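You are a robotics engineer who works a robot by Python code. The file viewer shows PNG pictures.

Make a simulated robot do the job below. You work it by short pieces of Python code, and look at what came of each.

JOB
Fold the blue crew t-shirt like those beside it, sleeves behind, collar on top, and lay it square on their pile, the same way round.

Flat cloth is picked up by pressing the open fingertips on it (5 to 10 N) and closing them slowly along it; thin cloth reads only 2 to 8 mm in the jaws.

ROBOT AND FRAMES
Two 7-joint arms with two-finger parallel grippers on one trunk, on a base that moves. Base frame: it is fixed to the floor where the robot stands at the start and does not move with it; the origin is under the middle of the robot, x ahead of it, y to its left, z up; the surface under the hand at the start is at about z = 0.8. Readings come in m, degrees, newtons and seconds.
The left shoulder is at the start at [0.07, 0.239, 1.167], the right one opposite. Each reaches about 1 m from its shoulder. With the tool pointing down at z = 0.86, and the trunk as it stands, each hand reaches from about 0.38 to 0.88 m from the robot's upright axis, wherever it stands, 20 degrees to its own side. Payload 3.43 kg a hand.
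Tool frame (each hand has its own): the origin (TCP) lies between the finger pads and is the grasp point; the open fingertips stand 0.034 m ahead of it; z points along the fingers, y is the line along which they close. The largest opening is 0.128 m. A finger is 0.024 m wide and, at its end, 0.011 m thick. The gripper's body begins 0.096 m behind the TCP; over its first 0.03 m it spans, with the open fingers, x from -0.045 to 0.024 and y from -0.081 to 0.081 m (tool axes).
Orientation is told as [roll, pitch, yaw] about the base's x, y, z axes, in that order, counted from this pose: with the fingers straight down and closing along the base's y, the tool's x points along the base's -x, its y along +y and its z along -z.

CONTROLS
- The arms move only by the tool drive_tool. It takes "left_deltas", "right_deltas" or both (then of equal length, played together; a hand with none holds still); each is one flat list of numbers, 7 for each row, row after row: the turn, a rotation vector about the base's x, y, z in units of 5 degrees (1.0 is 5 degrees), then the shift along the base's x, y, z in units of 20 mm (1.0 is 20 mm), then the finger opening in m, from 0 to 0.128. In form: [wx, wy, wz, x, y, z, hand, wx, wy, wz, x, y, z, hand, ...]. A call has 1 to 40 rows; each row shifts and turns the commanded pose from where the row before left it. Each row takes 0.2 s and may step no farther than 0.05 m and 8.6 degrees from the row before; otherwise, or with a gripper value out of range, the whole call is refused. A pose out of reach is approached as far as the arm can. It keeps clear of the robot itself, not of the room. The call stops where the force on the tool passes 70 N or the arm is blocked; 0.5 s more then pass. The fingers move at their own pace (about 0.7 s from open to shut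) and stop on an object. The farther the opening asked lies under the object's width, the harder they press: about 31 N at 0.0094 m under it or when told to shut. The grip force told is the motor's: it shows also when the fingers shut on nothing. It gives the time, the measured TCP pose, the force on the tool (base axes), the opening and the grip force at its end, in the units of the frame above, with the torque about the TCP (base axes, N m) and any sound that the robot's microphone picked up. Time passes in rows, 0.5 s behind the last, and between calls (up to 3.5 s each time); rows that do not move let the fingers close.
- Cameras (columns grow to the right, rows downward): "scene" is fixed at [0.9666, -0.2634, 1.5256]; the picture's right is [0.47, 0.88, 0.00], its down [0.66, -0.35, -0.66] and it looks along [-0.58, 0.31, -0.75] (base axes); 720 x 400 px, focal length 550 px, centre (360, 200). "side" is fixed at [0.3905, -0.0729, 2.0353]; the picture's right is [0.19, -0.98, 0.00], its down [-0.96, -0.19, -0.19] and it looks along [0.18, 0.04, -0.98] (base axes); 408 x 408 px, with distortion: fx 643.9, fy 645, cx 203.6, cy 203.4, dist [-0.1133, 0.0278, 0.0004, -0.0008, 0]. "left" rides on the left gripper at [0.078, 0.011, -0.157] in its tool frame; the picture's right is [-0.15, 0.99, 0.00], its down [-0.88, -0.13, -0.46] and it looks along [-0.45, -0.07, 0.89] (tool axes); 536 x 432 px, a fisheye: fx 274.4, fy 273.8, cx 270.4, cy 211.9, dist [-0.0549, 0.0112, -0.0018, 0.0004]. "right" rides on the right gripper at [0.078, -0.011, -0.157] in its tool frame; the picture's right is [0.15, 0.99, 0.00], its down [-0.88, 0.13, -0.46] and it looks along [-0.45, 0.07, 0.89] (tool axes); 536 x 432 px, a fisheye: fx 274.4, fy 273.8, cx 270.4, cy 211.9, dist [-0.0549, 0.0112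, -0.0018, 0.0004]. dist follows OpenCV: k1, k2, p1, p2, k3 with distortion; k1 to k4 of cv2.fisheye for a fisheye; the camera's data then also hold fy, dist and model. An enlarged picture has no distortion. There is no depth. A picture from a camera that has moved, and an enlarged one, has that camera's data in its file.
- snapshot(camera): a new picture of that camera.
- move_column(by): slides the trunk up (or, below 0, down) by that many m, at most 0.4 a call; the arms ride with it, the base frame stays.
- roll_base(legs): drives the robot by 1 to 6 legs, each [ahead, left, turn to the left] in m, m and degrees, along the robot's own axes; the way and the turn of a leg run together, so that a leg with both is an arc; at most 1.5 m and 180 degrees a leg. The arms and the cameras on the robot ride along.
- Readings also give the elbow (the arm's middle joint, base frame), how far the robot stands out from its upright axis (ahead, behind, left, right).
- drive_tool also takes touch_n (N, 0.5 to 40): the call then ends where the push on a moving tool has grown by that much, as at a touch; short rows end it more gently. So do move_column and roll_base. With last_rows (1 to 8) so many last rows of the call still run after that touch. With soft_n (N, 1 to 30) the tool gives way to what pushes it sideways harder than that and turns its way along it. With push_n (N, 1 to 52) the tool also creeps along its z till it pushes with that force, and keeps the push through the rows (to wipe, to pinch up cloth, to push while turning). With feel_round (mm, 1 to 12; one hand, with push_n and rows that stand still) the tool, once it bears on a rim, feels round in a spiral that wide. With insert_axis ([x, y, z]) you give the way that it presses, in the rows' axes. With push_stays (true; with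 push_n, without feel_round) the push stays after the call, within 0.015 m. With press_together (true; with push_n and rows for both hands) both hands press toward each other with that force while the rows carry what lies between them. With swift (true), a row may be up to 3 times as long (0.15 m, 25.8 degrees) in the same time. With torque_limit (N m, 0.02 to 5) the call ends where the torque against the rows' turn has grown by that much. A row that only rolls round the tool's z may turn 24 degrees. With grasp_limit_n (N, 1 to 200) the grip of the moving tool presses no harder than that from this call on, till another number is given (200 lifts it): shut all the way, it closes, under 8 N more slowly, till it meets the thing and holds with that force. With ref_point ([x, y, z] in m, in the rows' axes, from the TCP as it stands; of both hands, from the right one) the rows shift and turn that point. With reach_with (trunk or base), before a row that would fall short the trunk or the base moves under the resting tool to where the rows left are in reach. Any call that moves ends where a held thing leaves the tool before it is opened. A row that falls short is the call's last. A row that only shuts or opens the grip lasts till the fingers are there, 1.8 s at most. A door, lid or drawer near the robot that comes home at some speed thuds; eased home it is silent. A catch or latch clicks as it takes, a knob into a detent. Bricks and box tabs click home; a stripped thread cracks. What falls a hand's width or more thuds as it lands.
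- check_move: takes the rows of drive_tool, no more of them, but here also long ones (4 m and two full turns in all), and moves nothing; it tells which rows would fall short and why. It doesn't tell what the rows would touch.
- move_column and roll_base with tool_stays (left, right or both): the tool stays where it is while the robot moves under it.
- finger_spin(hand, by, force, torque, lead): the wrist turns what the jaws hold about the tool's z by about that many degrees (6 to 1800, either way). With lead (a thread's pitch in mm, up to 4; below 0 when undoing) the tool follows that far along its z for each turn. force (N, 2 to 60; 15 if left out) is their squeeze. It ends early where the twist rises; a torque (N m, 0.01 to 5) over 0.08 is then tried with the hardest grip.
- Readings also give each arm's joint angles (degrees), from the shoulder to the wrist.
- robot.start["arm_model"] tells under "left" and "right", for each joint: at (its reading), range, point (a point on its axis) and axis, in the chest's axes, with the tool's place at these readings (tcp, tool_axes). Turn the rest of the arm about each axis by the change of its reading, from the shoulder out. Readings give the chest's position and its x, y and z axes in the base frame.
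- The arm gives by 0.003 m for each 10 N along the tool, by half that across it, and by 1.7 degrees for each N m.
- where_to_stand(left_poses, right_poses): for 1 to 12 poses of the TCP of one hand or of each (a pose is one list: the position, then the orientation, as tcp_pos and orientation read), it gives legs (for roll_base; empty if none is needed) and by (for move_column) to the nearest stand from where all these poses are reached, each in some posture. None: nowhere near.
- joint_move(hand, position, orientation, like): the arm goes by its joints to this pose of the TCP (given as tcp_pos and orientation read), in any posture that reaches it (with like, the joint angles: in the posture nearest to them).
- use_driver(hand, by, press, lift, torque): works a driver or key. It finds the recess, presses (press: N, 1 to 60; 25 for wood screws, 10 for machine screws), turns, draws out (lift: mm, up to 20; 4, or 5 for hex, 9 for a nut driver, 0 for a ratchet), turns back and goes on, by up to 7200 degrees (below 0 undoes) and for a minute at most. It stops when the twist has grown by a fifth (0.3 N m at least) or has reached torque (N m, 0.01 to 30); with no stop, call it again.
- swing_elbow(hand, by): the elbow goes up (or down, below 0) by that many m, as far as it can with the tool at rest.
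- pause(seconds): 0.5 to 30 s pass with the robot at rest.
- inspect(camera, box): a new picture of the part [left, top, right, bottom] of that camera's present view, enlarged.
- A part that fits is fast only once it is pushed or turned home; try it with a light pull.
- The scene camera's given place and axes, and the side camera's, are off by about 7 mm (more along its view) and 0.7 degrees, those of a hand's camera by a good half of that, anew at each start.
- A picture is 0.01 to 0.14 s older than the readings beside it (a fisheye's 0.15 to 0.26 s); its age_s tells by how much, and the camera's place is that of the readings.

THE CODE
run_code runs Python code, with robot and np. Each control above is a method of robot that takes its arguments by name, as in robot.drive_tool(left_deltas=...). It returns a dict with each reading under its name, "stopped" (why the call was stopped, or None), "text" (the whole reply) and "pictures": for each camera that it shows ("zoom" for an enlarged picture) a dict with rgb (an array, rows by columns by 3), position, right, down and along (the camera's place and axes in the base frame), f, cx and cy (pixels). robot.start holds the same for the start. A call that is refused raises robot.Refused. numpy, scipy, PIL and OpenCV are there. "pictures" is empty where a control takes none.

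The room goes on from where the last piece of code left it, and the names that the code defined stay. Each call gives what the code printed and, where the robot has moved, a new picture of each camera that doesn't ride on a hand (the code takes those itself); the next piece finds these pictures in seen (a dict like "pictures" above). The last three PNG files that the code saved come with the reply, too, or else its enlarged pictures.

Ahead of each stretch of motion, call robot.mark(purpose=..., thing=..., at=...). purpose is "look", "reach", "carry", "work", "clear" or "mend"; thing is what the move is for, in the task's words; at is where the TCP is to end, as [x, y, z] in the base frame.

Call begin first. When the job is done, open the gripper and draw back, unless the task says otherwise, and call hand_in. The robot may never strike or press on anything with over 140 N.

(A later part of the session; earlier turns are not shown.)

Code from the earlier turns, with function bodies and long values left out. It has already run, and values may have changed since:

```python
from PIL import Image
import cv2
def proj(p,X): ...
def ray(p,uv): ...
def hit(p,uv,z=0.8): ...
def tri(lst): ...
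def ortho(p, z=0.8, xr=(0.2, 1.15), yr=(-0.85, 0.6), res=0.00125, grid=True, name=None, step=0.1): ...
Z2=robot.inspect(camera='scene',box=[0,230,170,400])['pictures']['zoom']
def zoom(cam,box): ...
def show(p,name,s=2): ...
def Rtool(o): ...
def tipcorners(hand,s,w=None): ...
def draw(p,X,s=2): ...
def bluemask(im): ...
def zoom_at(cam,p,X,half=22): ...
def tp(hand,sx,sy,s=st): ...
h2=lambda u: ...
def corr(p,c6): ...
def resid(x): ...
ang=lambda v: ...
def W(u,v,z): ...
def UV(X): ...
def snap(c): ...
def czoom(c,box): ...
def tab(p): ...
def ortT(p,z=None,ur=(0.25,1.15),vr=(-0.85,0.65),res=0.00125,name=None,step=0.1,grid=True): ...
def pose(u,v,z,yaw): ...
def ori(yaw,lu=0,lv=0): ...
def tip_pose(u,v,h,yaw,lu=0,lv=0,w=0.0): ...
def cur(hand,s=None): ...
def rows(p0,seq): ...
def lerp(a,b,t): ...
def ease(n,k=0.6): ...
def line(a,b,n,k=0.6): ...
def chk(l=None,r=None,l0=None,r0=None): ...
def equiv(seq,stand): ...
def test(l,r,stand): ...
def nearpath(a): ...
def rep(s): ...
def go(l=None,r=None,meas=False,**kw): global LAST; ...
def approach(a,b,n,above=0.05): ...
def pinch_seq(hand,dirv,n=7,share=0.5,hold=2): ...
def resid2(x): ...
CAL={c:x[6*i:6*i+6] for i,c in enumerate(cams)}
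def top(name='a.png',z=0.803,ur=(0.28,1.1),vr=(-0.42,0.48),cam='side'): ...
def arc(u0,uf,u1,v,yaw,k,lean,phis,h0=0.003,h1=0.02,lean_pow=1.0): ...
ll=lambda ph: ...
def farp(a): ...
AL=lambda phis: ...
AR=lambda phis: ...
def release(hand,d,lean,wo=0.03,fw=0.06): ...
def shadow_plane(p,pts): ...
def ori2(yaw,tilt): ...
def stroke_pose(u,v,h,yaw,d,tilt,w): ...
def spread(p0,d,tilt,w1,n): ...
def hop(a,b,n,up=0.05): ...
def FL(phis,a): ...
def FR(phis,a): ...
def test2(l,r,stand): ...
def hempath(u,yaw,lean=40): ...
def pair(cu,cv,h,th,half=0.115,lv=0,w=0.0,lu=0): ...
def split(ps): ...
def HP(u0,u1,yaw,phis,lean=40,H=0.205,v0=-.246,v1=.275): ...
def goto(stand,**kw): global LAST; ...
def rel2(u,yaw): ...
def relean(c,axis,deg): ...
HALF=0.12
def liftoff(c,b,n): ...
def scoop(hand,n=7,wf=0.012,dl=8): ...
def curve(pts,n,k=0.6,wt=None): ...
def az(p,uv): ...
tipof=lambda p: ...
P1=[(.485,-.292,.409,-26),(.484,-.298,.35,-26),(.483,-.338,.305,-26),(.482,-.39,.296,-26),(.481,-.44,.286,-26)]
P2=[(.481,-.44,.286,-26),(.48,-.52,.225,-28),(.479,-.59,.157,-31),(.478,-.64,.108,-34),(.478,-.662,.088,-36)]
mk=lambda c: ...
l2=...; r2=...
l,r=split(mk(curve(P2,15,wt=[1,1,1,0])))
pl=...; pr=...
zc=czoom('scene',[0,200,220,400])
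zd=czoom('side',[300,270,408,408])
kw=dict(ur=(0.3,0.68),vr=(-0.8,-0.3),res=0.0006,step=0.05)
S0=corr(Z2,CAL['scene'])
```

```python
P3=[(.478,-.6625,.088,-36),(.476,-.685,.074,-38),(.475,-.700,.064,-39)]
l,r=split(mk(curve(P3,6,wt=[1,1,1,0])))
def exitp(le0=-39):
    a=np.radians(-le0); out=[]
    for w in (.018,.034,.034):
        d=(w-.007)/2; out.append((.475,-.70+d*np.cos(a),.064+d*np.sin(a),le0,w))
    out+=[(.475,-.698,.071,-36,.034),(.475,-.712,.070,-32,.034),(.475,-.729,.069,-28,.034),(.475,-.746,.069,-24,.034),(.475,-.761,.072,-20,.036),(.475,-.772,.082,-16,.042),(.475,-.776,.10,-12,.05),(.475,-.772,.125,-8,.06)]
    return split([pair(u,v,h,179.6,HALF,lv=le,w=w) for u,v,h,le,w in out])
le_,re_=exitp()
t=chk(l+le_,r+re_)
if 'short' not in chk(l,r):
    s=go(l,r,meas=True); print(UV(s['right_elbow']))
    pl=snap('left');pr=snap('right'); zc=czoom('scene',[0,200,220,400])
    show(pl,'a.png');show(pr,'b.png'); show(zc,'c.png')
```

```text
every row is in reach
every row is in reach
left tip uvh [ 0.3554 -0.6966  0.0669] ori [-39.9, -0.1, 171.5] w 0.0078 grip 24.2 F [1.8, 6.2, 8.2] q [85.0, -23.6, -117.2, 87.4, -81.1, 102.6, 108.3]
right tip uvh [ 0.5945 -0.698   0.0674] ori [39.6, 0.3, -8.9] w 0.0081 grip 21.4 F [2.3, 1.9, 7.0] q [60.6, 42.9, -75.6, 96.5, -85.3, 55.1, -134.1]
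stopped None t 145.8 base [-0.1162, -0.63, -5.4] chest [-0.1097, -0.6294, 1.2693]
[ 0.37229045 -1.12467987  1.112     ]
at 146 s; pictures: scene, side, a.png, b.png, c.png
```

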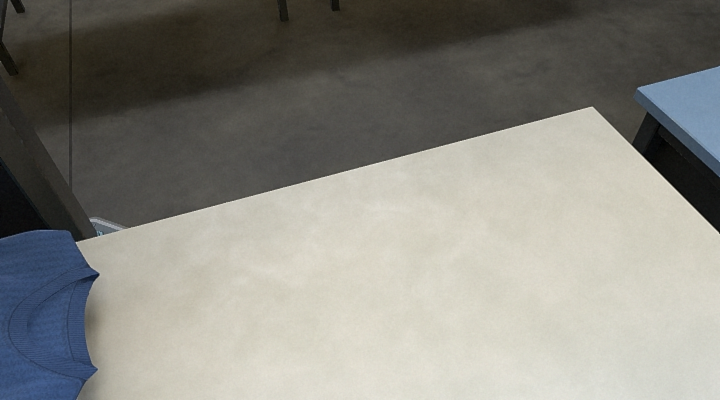

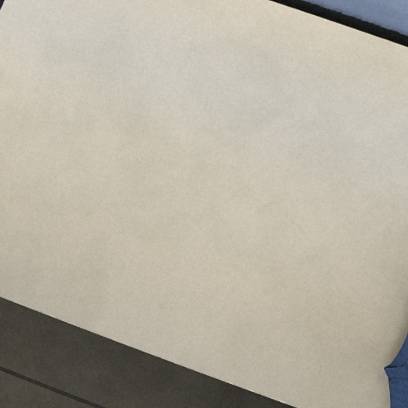

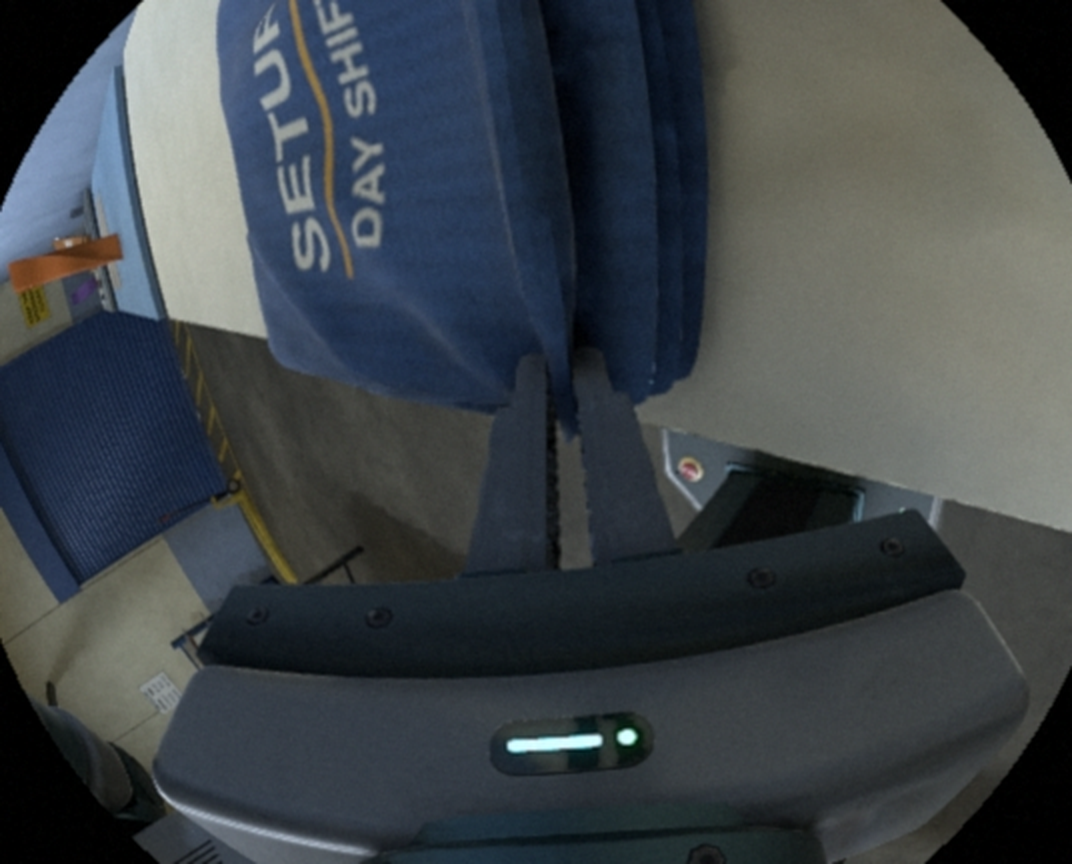

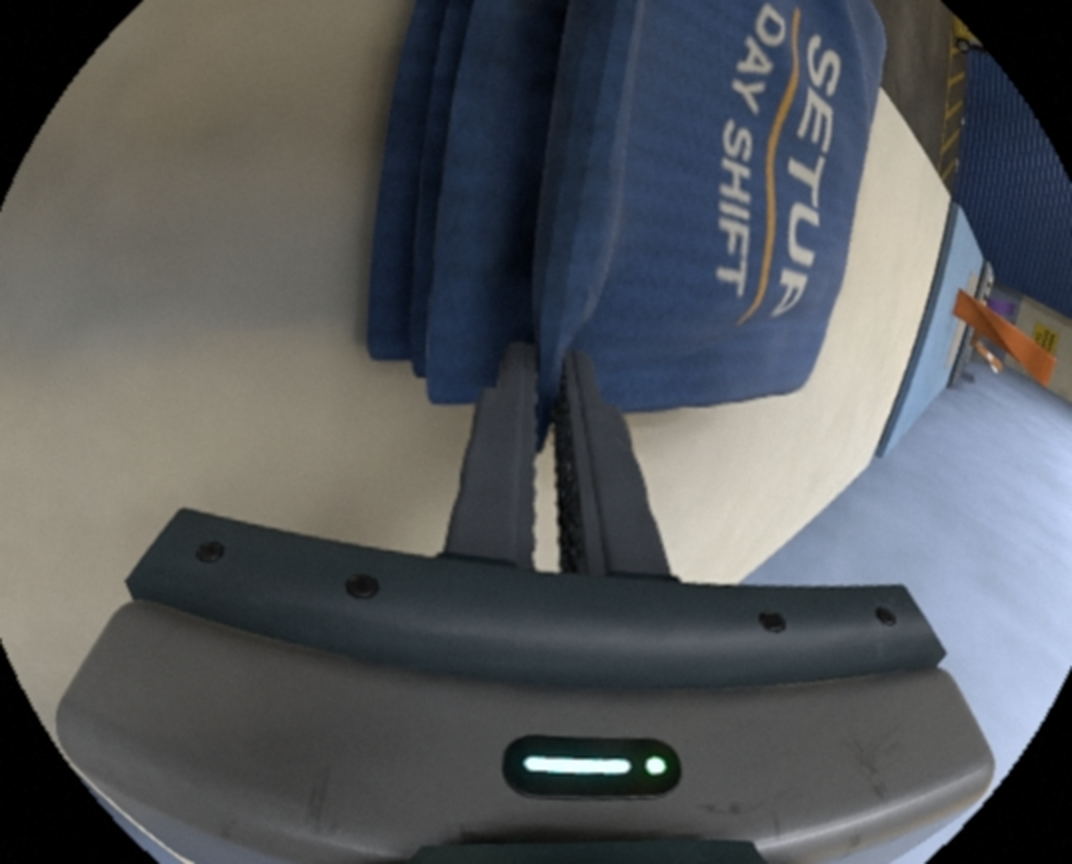

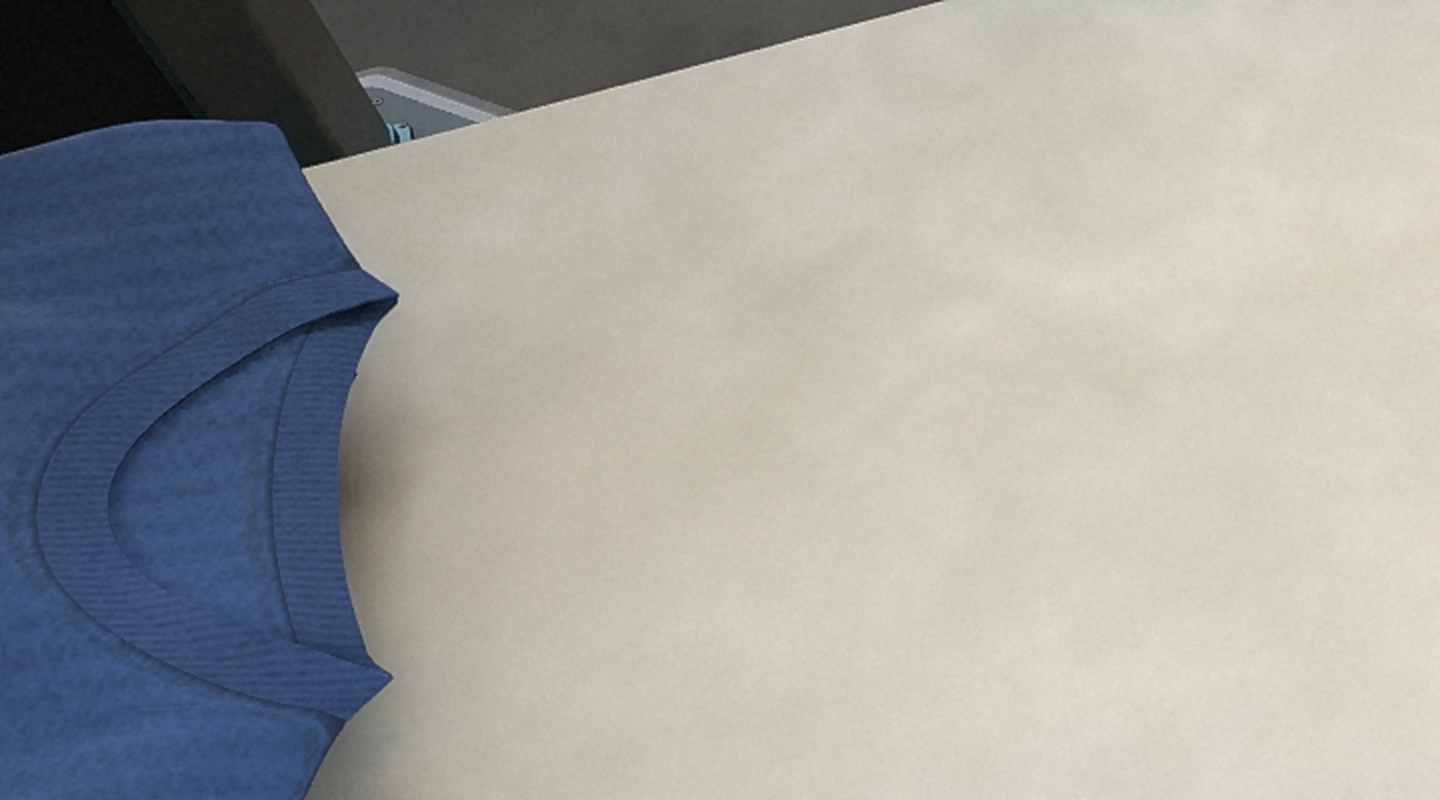

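```python
zd=czoom('side',[340,330,408,408]); show(zd,'a.png')
for uv in [(398,295),(392,678),(277,125)]: print([UV(hit(zc,h2(uv),z)).round(3) for z in (0.84,0.85,0.86,0.87)])
m=bluemask(zd['rgb']); rr,cc=np.nonzero(m); i=np.argmin(cc+0.0*rr); X,e=tri([(zc,h2((398,295))),(zd,(cc[i],rr[i]))]); print('near tip',UV(X).round(4),e)
print('pile tips',[UV(hit(S0,uv,0.84)).round(3) for uv in [(192,105),(192,315),(213,149),(210,312),(207,353)]])
kw=dict(ur=(0.3,0.68),vr=(-0.8,-0.3),res=0.0006,step=0.05)
Image.fromarray(np.hstack([ortT(pl,z=0.865,**kw),ortT(pr,z=0.865,**kw)])).save('b.png')
```

```text
[array([ 0.42 , -0.345,  0.84 ]), array([ 0.428, -0.342,  0.85 ]), array([ 0.436, -0.338,  0.86 ]), array([ 0.445, -0.335,  0.87 ])]
[array([ 0.577, -0.353,  0.84 ]), array([ 0.583, -0.35 ,  0.85 ]), array([ 0.589, -0.347,  0.86 ]), array([ 0.595, -0.343,  0.87 ])]
[array([ 0.317, -0.387,  0.84 ]), array([ 0.327, -0.383,  0.85 ]), array([ 0.337, -0.379,  0.86 ]), array([ 0.347, -0.376,  0.87 ])]
near tip [ 0.4239 -0.3447  0.8455] [array([-2.4,  0.3]), array([-4.4, -1.7])]
pile tips [array([ 0.412, -0.37 ,  0.84 ]), array([ 0.562, -0.373,  0.84 ]), array([ 0.451, -0.359,  0.84 ]), array([ 0.563, -0.364,  0.84 ]), array([ 0.588, -0.366,  0.84 ])]
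at 146 s; pictures: a.png, b.png
```

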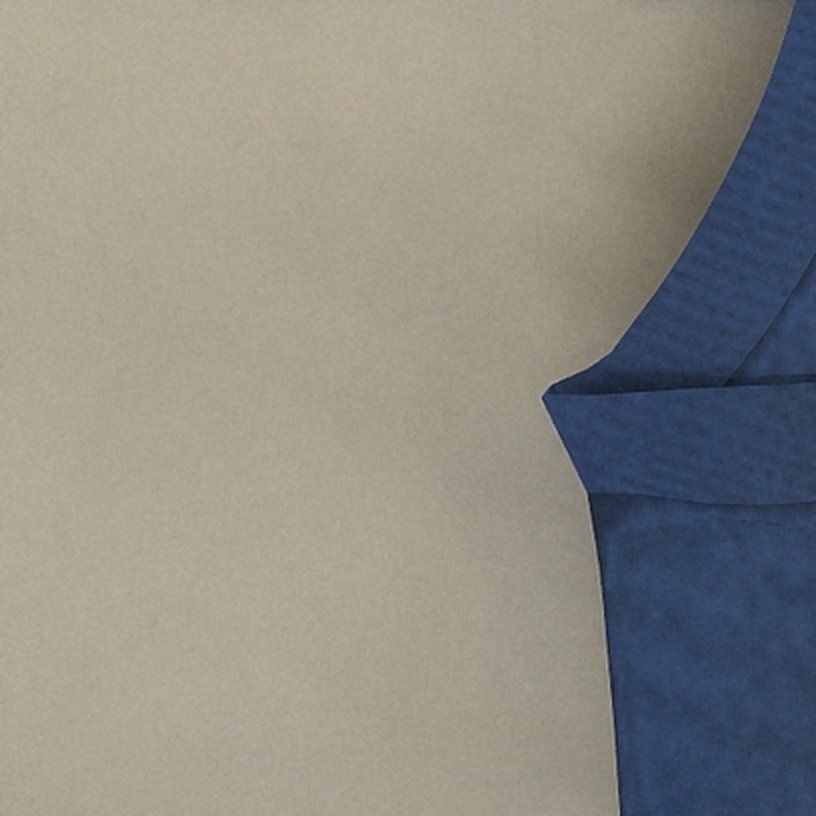

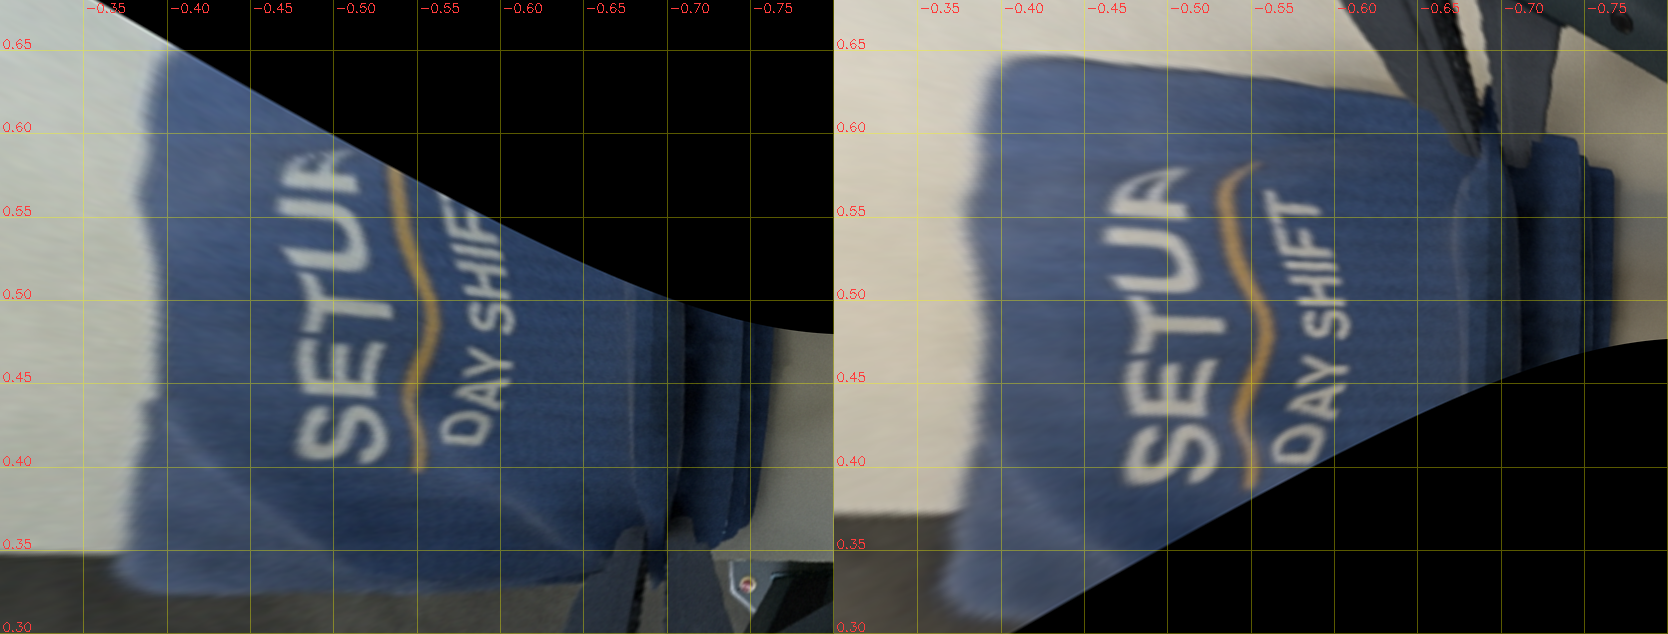

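```python
seq=[(.475,-.701,.071,-38,0),(.475,-.706,.073,-36.5,0),(.475,-.712,.073,-35,0),(.475,-.714,.072,-34.5,0)]
a=np.radians(34.5); ex=[]
for w in (.018,.034,.034):
    d=(w-.007)/2; ex.append((.475,-.714+d*np.cos(a),.072+d*np.sin(a),-34.5,w))
ex+=[(.475,-.711,.079,-32,.034),(.475,-.724,.078,-29,.034),(.475,-.74,.077,-25,.034),(.475,-.756,.077,-21,.034),(.475,-.771,.079,-17,.036),(.475,-.782,.089,-13,.042),(.475,-.785,.108,-10,.05),(.475,-.778,.135,-7,.06),(.475,-.765,.165,-4,.07),(.475,-.755,.185,-2,.08)]
mkw=lambda c:split([pair(u,v,h,179.6,HALF,lv=le,w=w) for u,v,h,le,w in c])
l,r=mkw(seq+ex)
if 'short' not in chk(l,r):
    l,r=mkw(seq); s=go(l,r)
    robot.mark(purpose='clear',thing='folded blue t-shirt',at=list(mkw(ex)[0][-1][0]))
    l,r=mkw(ex); s=go(l,r)
    pl=snap('left');pr=snap('right'); zc=czoom('scene',[0,200,220,400])
    show(pl,'a.png');show(pr,'b.png'); show(zc,'c.png')
```

```text
every row is in reach
left tip uvh [ 0.3549 -0.7125  0.0728] ori [-35.1, -0.1, 171.2] w 0.0072 grip 21.7 F [1.1, 2.5, 2.7] q [86.1, -22.5, -114.6, 89.7, -82.2, 100.0, 108.9]
right tip uvh [ 0.5947 -0.7139  0.073 ] ori [35.0, 0.3, -8.8] w 0.0075 grip 19.7 F [1.3, 0.9, 3.6] q [63.3, 43.3, -77.0, 97.8, -87.8, 58.8, -130.4]
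stopped None t 147.2 base [-0.1162, -0.6302, -5.5] chest [-0.1093, -0.6304, 1.2692]
left tip uvh [ 0.3555 -0.7542  0.1856] ori [-2.2, 0.0, 171.3] w 0.0801 grip 0.1 F [0.3, -0.6, -0.4] q [94.0, -5.6, -95.3, 112.8, -87.8, 85.2, 114.7]
right tip uvh [ 0.5947 -0.755   0.1856] ori [2.0, -0.2, -9.0] w 0.0801 grip 0.0 F [0.8, -0.3, 0.1] q [84.5, 34.4, -83.7, 101.8, -93.6, 92.0, -109.2]
stopped None t 151.1 base [-0.1162, -0.6301, -5.5] chest [-0.1084, -0.6299, 1.2692]
at 151 s; pictures: scene, side, a.png, b.png, c.png
```

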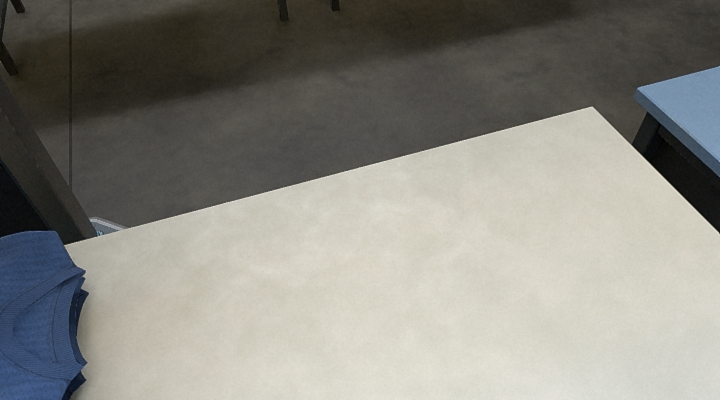

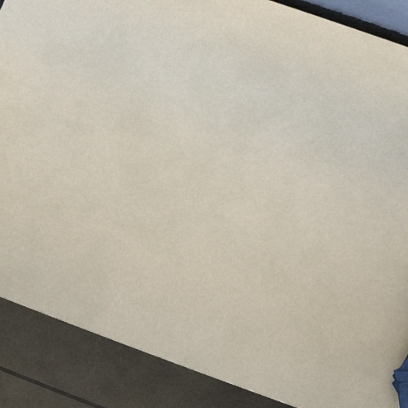

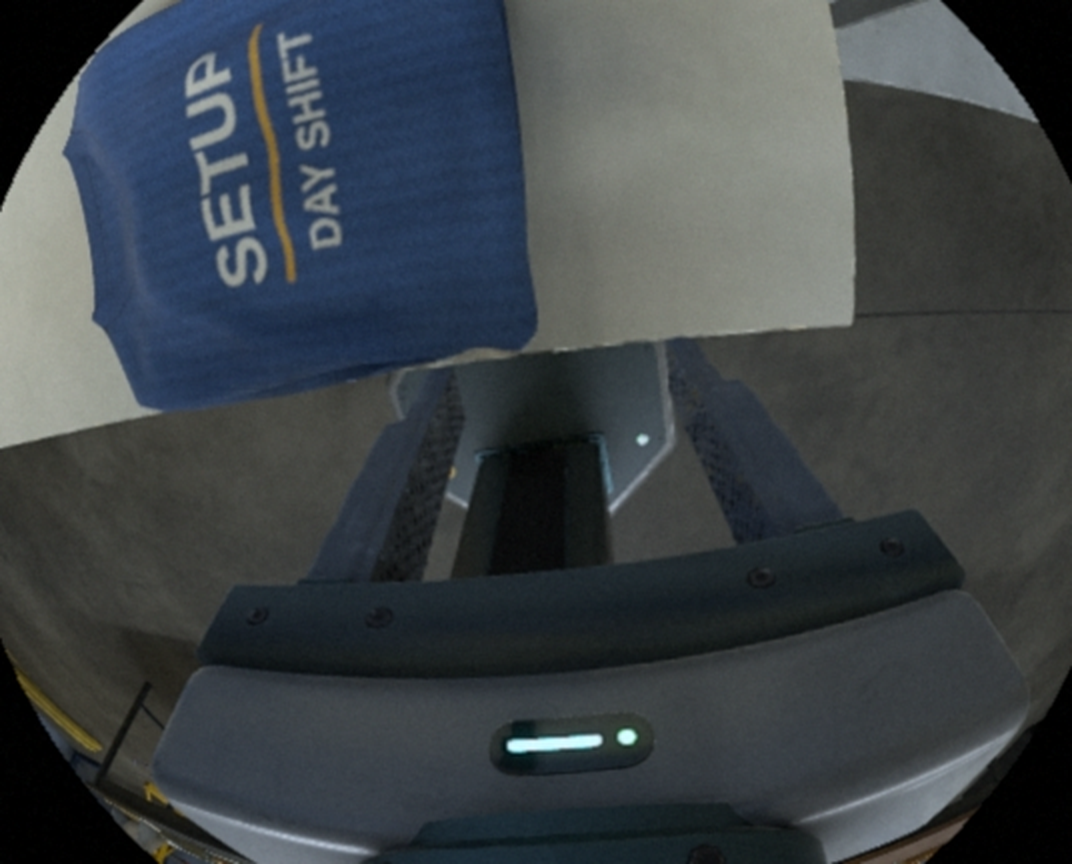

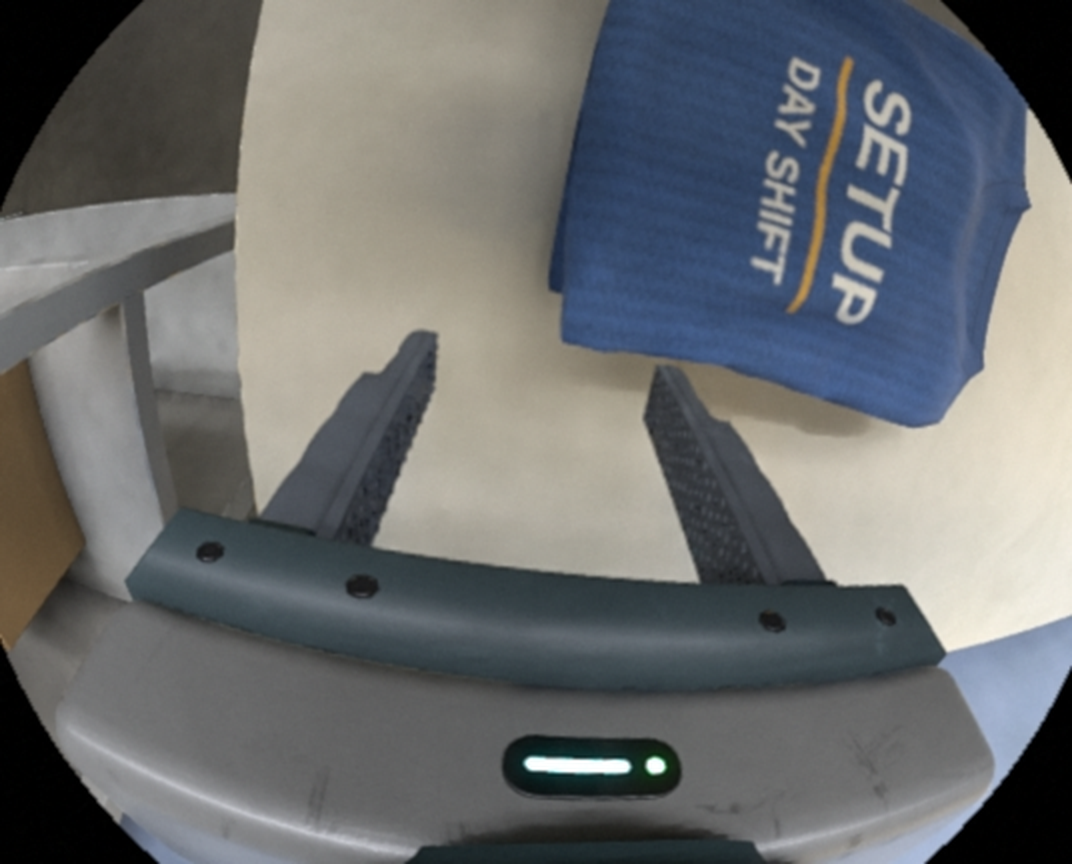

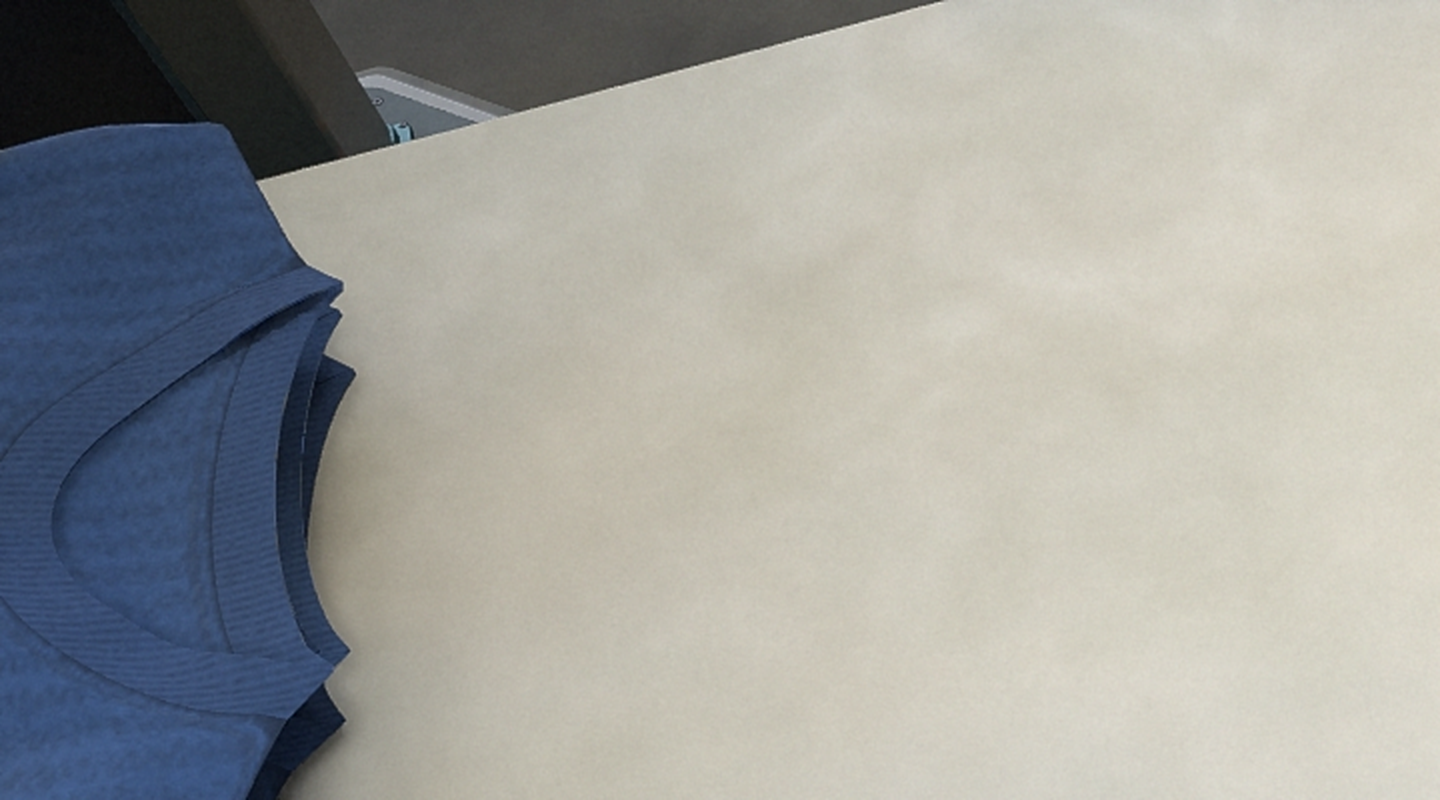

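```python
zl=czoom('left',[20,0,290,220]); zr=czoom('right',[260,0,530,230])
kw=dict(ur=(0.28,0.7),vr=(-0.8,-0.3),res=0.0006,step=0.05)
outl=np.array([(0.343,-0.403),(0.405,-0.37),(0.42,-0.382),(0.485,-0.388),(0.56,-0.374),(0.622,-0.413),(0.608,-0.737),(0.338,-0.727)])
ims=[]
for z_ in (zl,zr):
    im=ortT(z_,z=0.87,**kw); pp=np.stack([(kw['vr'][1]-outl[:,1])/kw['res'],(kw['ur'][1]-outl[:,0])/kw['res']],1).astype(np.int32)
    cv2.polylines(im,[pp],True,(255,0,0),1); ims.append(im)
Image.fromarray(np.hstack(ims)).save('a.png'); show(zl,'b.png'); show(zr,'c.png')
for nm,ur,vr in [('S',(0.39,0.45),(-0.63,-0.53)),('T',(0.46,0.52),(-0.63,-0.53)),('P',(0.53,0.59),(-0.63,-0.53)),('day',(0.41,0.56),(-0.67,-0.6))]:
    best=[]
    for z in np.arange(0.85,0.91,0.002):
        a=ortT(zl,z=z,ur=ur,vr=vr,res=0.001,grid=False).astype(float).mean(-1); b=ortT(zr,z=z,ur=ur,vr=vr,res=0.001,grid=False).astype(float).mean(-1)
        a=a-cv2.GaussianBlur(a,(0,0),6); b=b-cv2.GaussianBlur(b,(0,0),6)
        m=cv2.matchTemplate(a.astype(np.float32),b[:,8:-8].astype(np.float32),cv2.TM_CCOEFF_NORMED)
        best.append((float(m.max().round(3)),float(round(z,3)),int(m.argmax())-8))
    print(nm,sorted(best)[-1])
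```

```text
S (0.9570000171661377, 0.882, 0)
T (0.9039999842643738, 0.884, 0)
P (0.9620000123977661, 0.888, 0)
day (0.8169999718666077, 0.876, 0)
at 151 s; pictures: a.png, b.png, c.png
```

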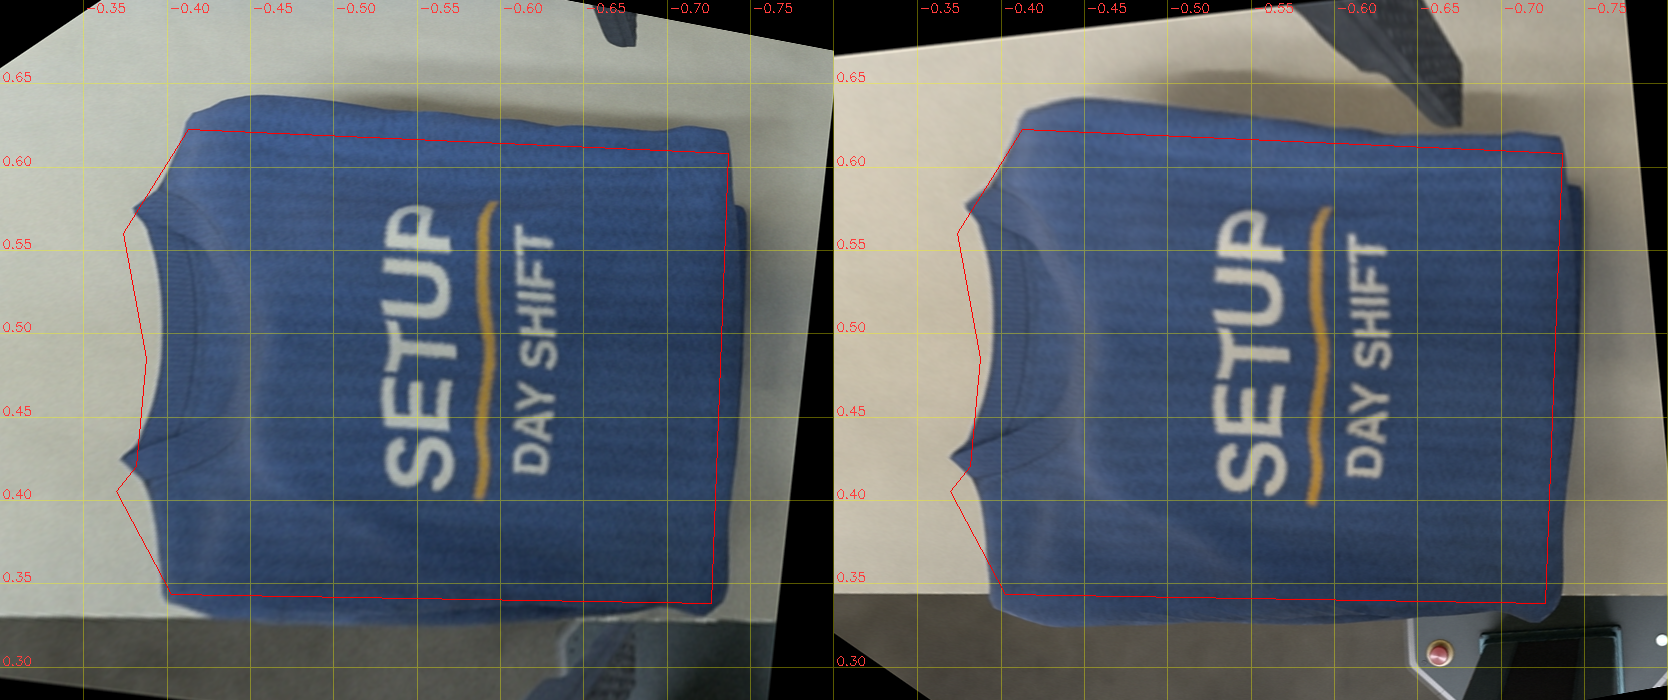

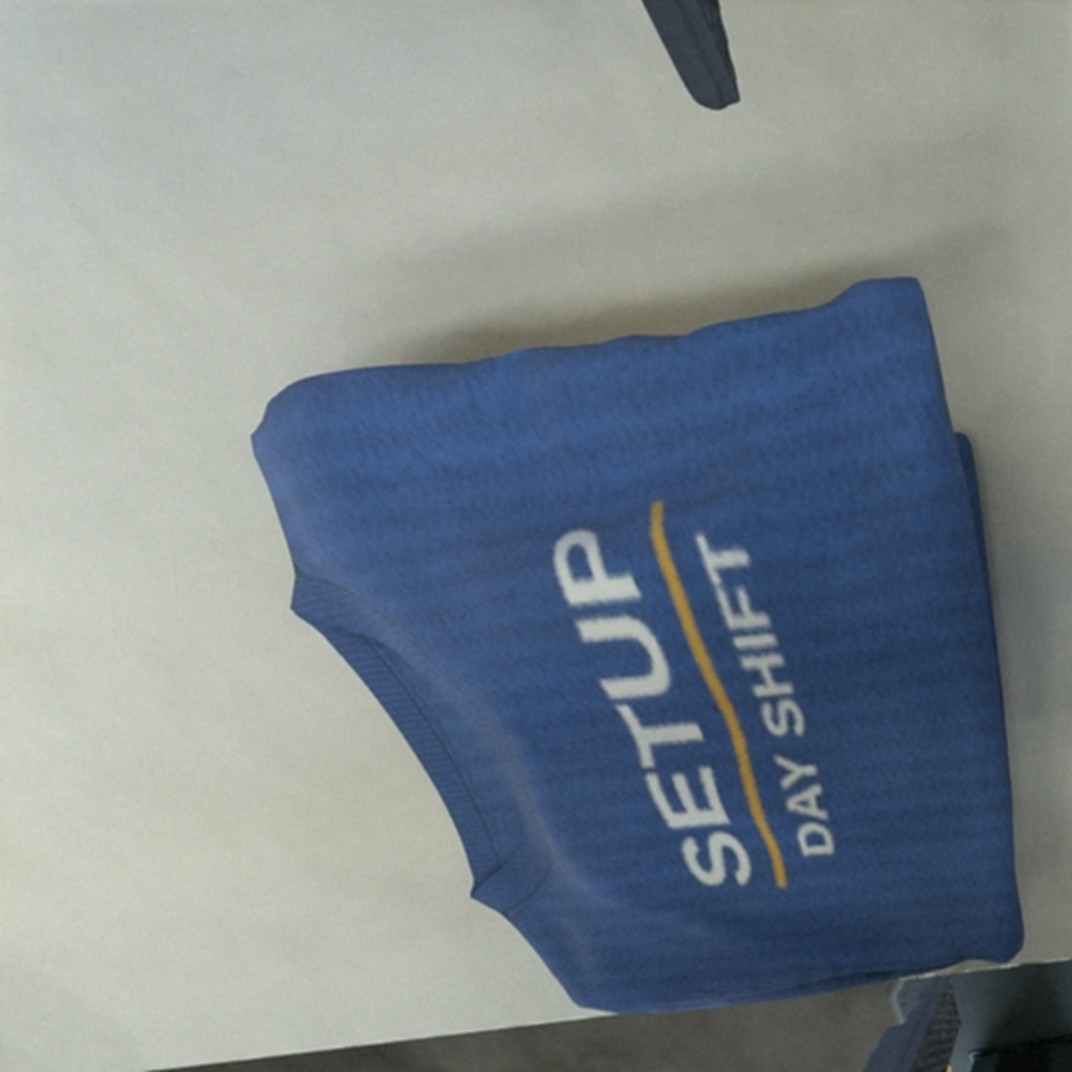

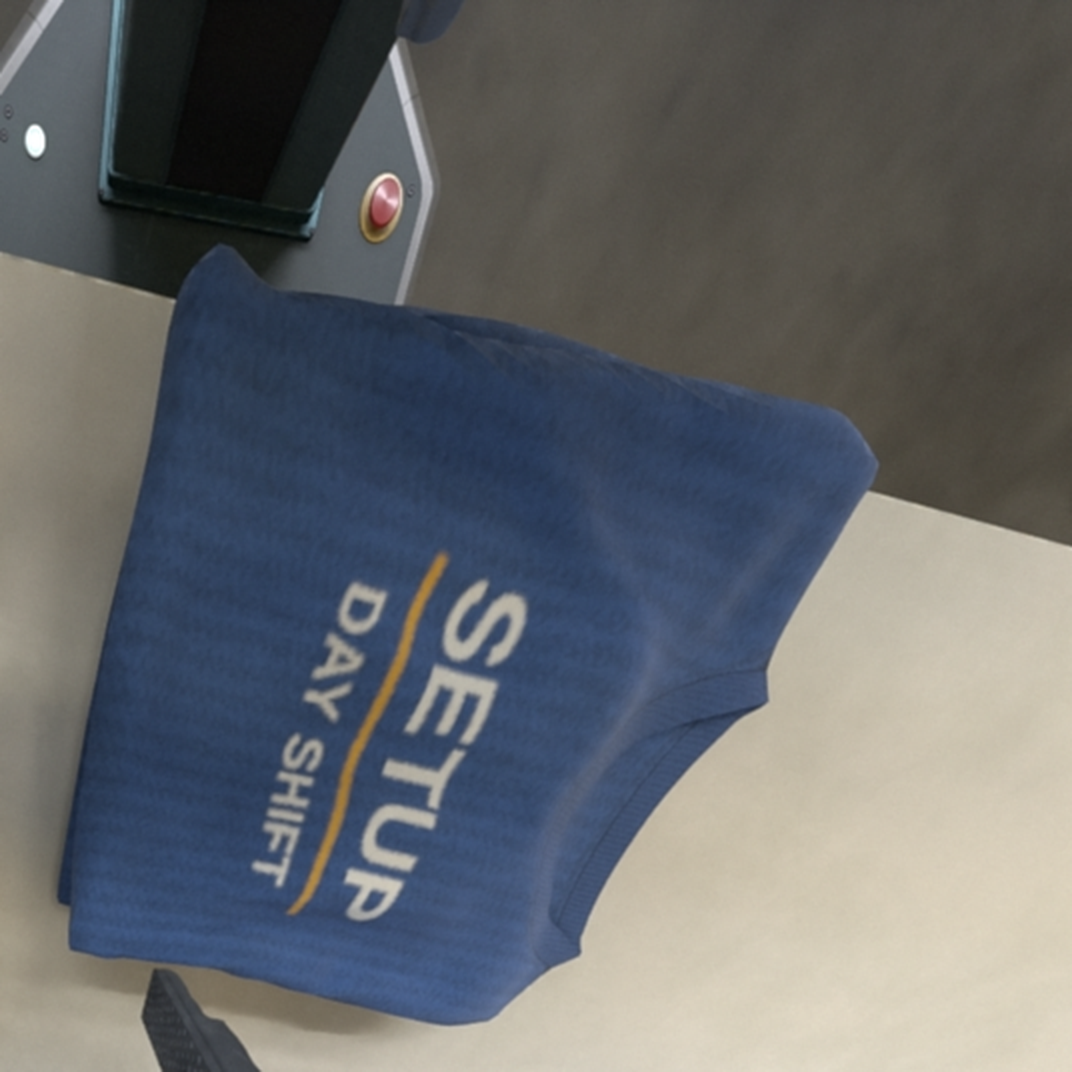

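```python
a,b=pair(.475,-.70,.30,179.6,0.13,w=.128)
l=line(cur('left'),a,7); r=line(cur('right'),b,7)
if 'short' not in chk(l,r):
    robot.mark(purpose='clear',thing='folded blue t-shirt',at=list(a[0]))
    s=go(l,r,meas=True)
    zl=czoom('left',[60,0,320,200]); zr=czoom('right',[230,0,490,210])
    Image.fromarray(np.hstack([ortT(zl,z=0.872,**kw),ortT(zr,z=0.872,**kw)])).save('a.png')
    show(czoom('scene',[0,215,160,400]),'b.png')
```

```text
every row is in reach
left tip uvh [ 0.3447 -0.6986  0.2995] ori [-0.1, -0.1, 171.4] w 0.1281 grip 0.1 F [0.3, -0.5, -0.2] q [102.9, 3.3, -83.9, 121.0, -75.6, 89.2, 115.0]
right tip uvh [ 0.6045 -0.7001  0.2997] ori [0.1, 0.3, -8.7] w 0.1281 grip 0.1 F [0.1, 0.3, 0.1] q [94.9, 25.2, -81.2, 93.7, -84.7, 100.5, -107.3]
stopped None t 153.0 base [-0.1162, -0.6301, -5.5] chest [-0.1083, -0.6292, 1.2685]
at 153 s; pictures: scene, side, a.png, b.png
```

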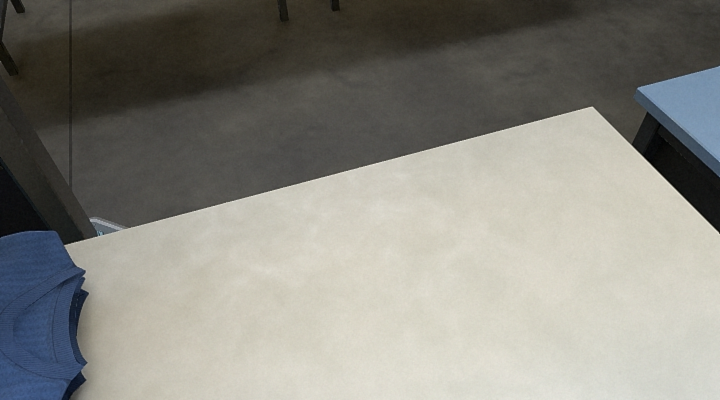

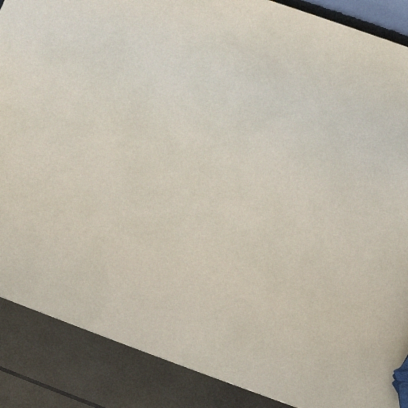

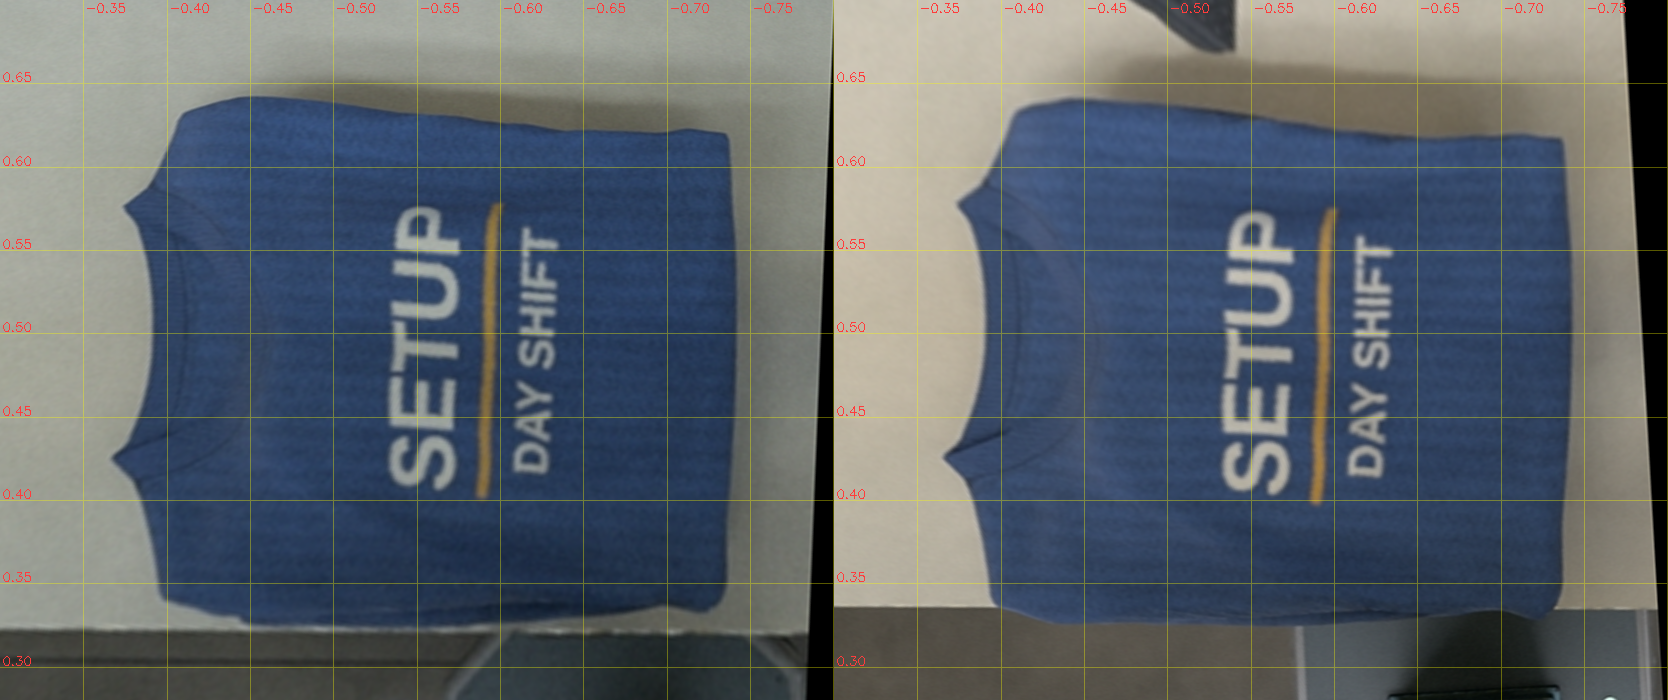

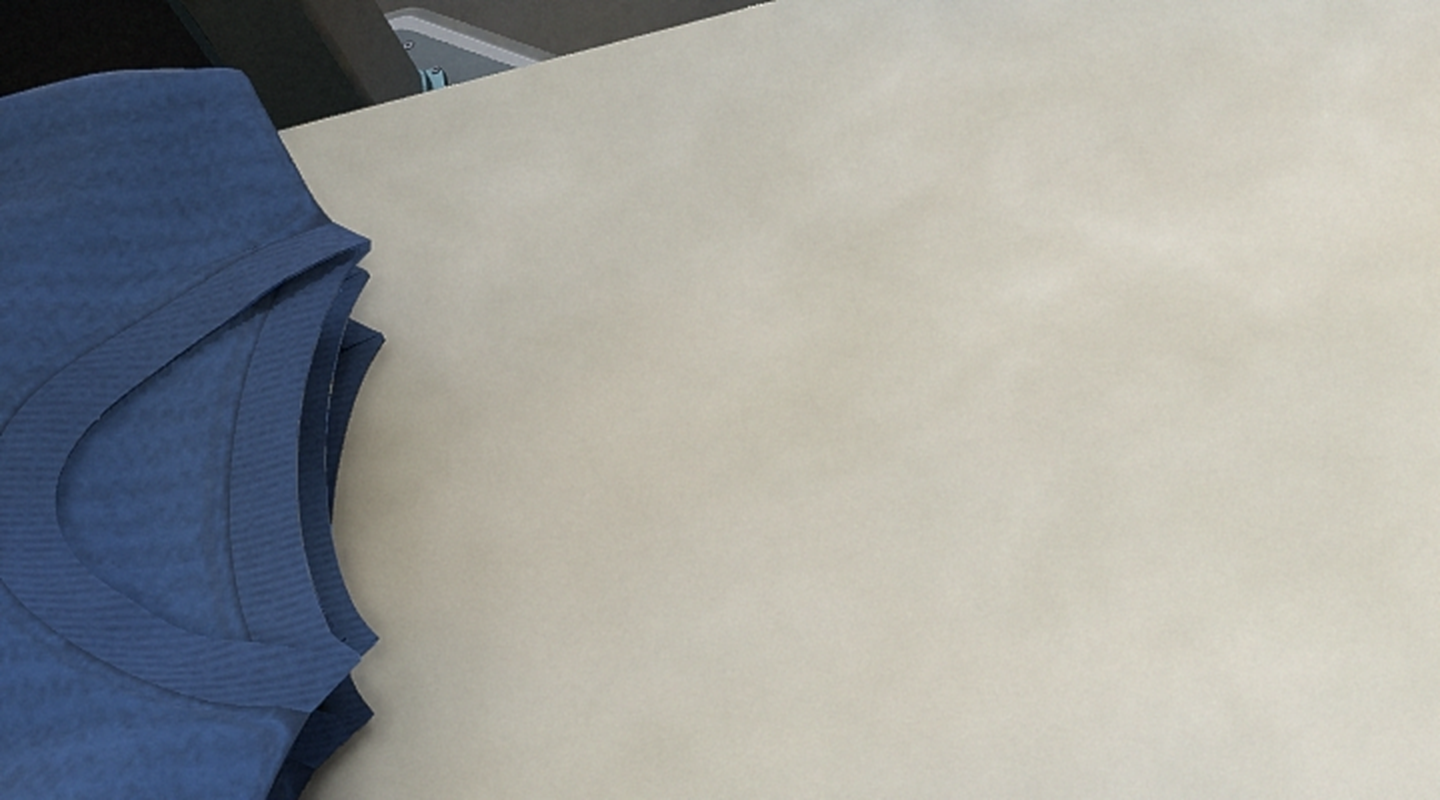

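Request:
hand_in()

```text
Handed in.
```

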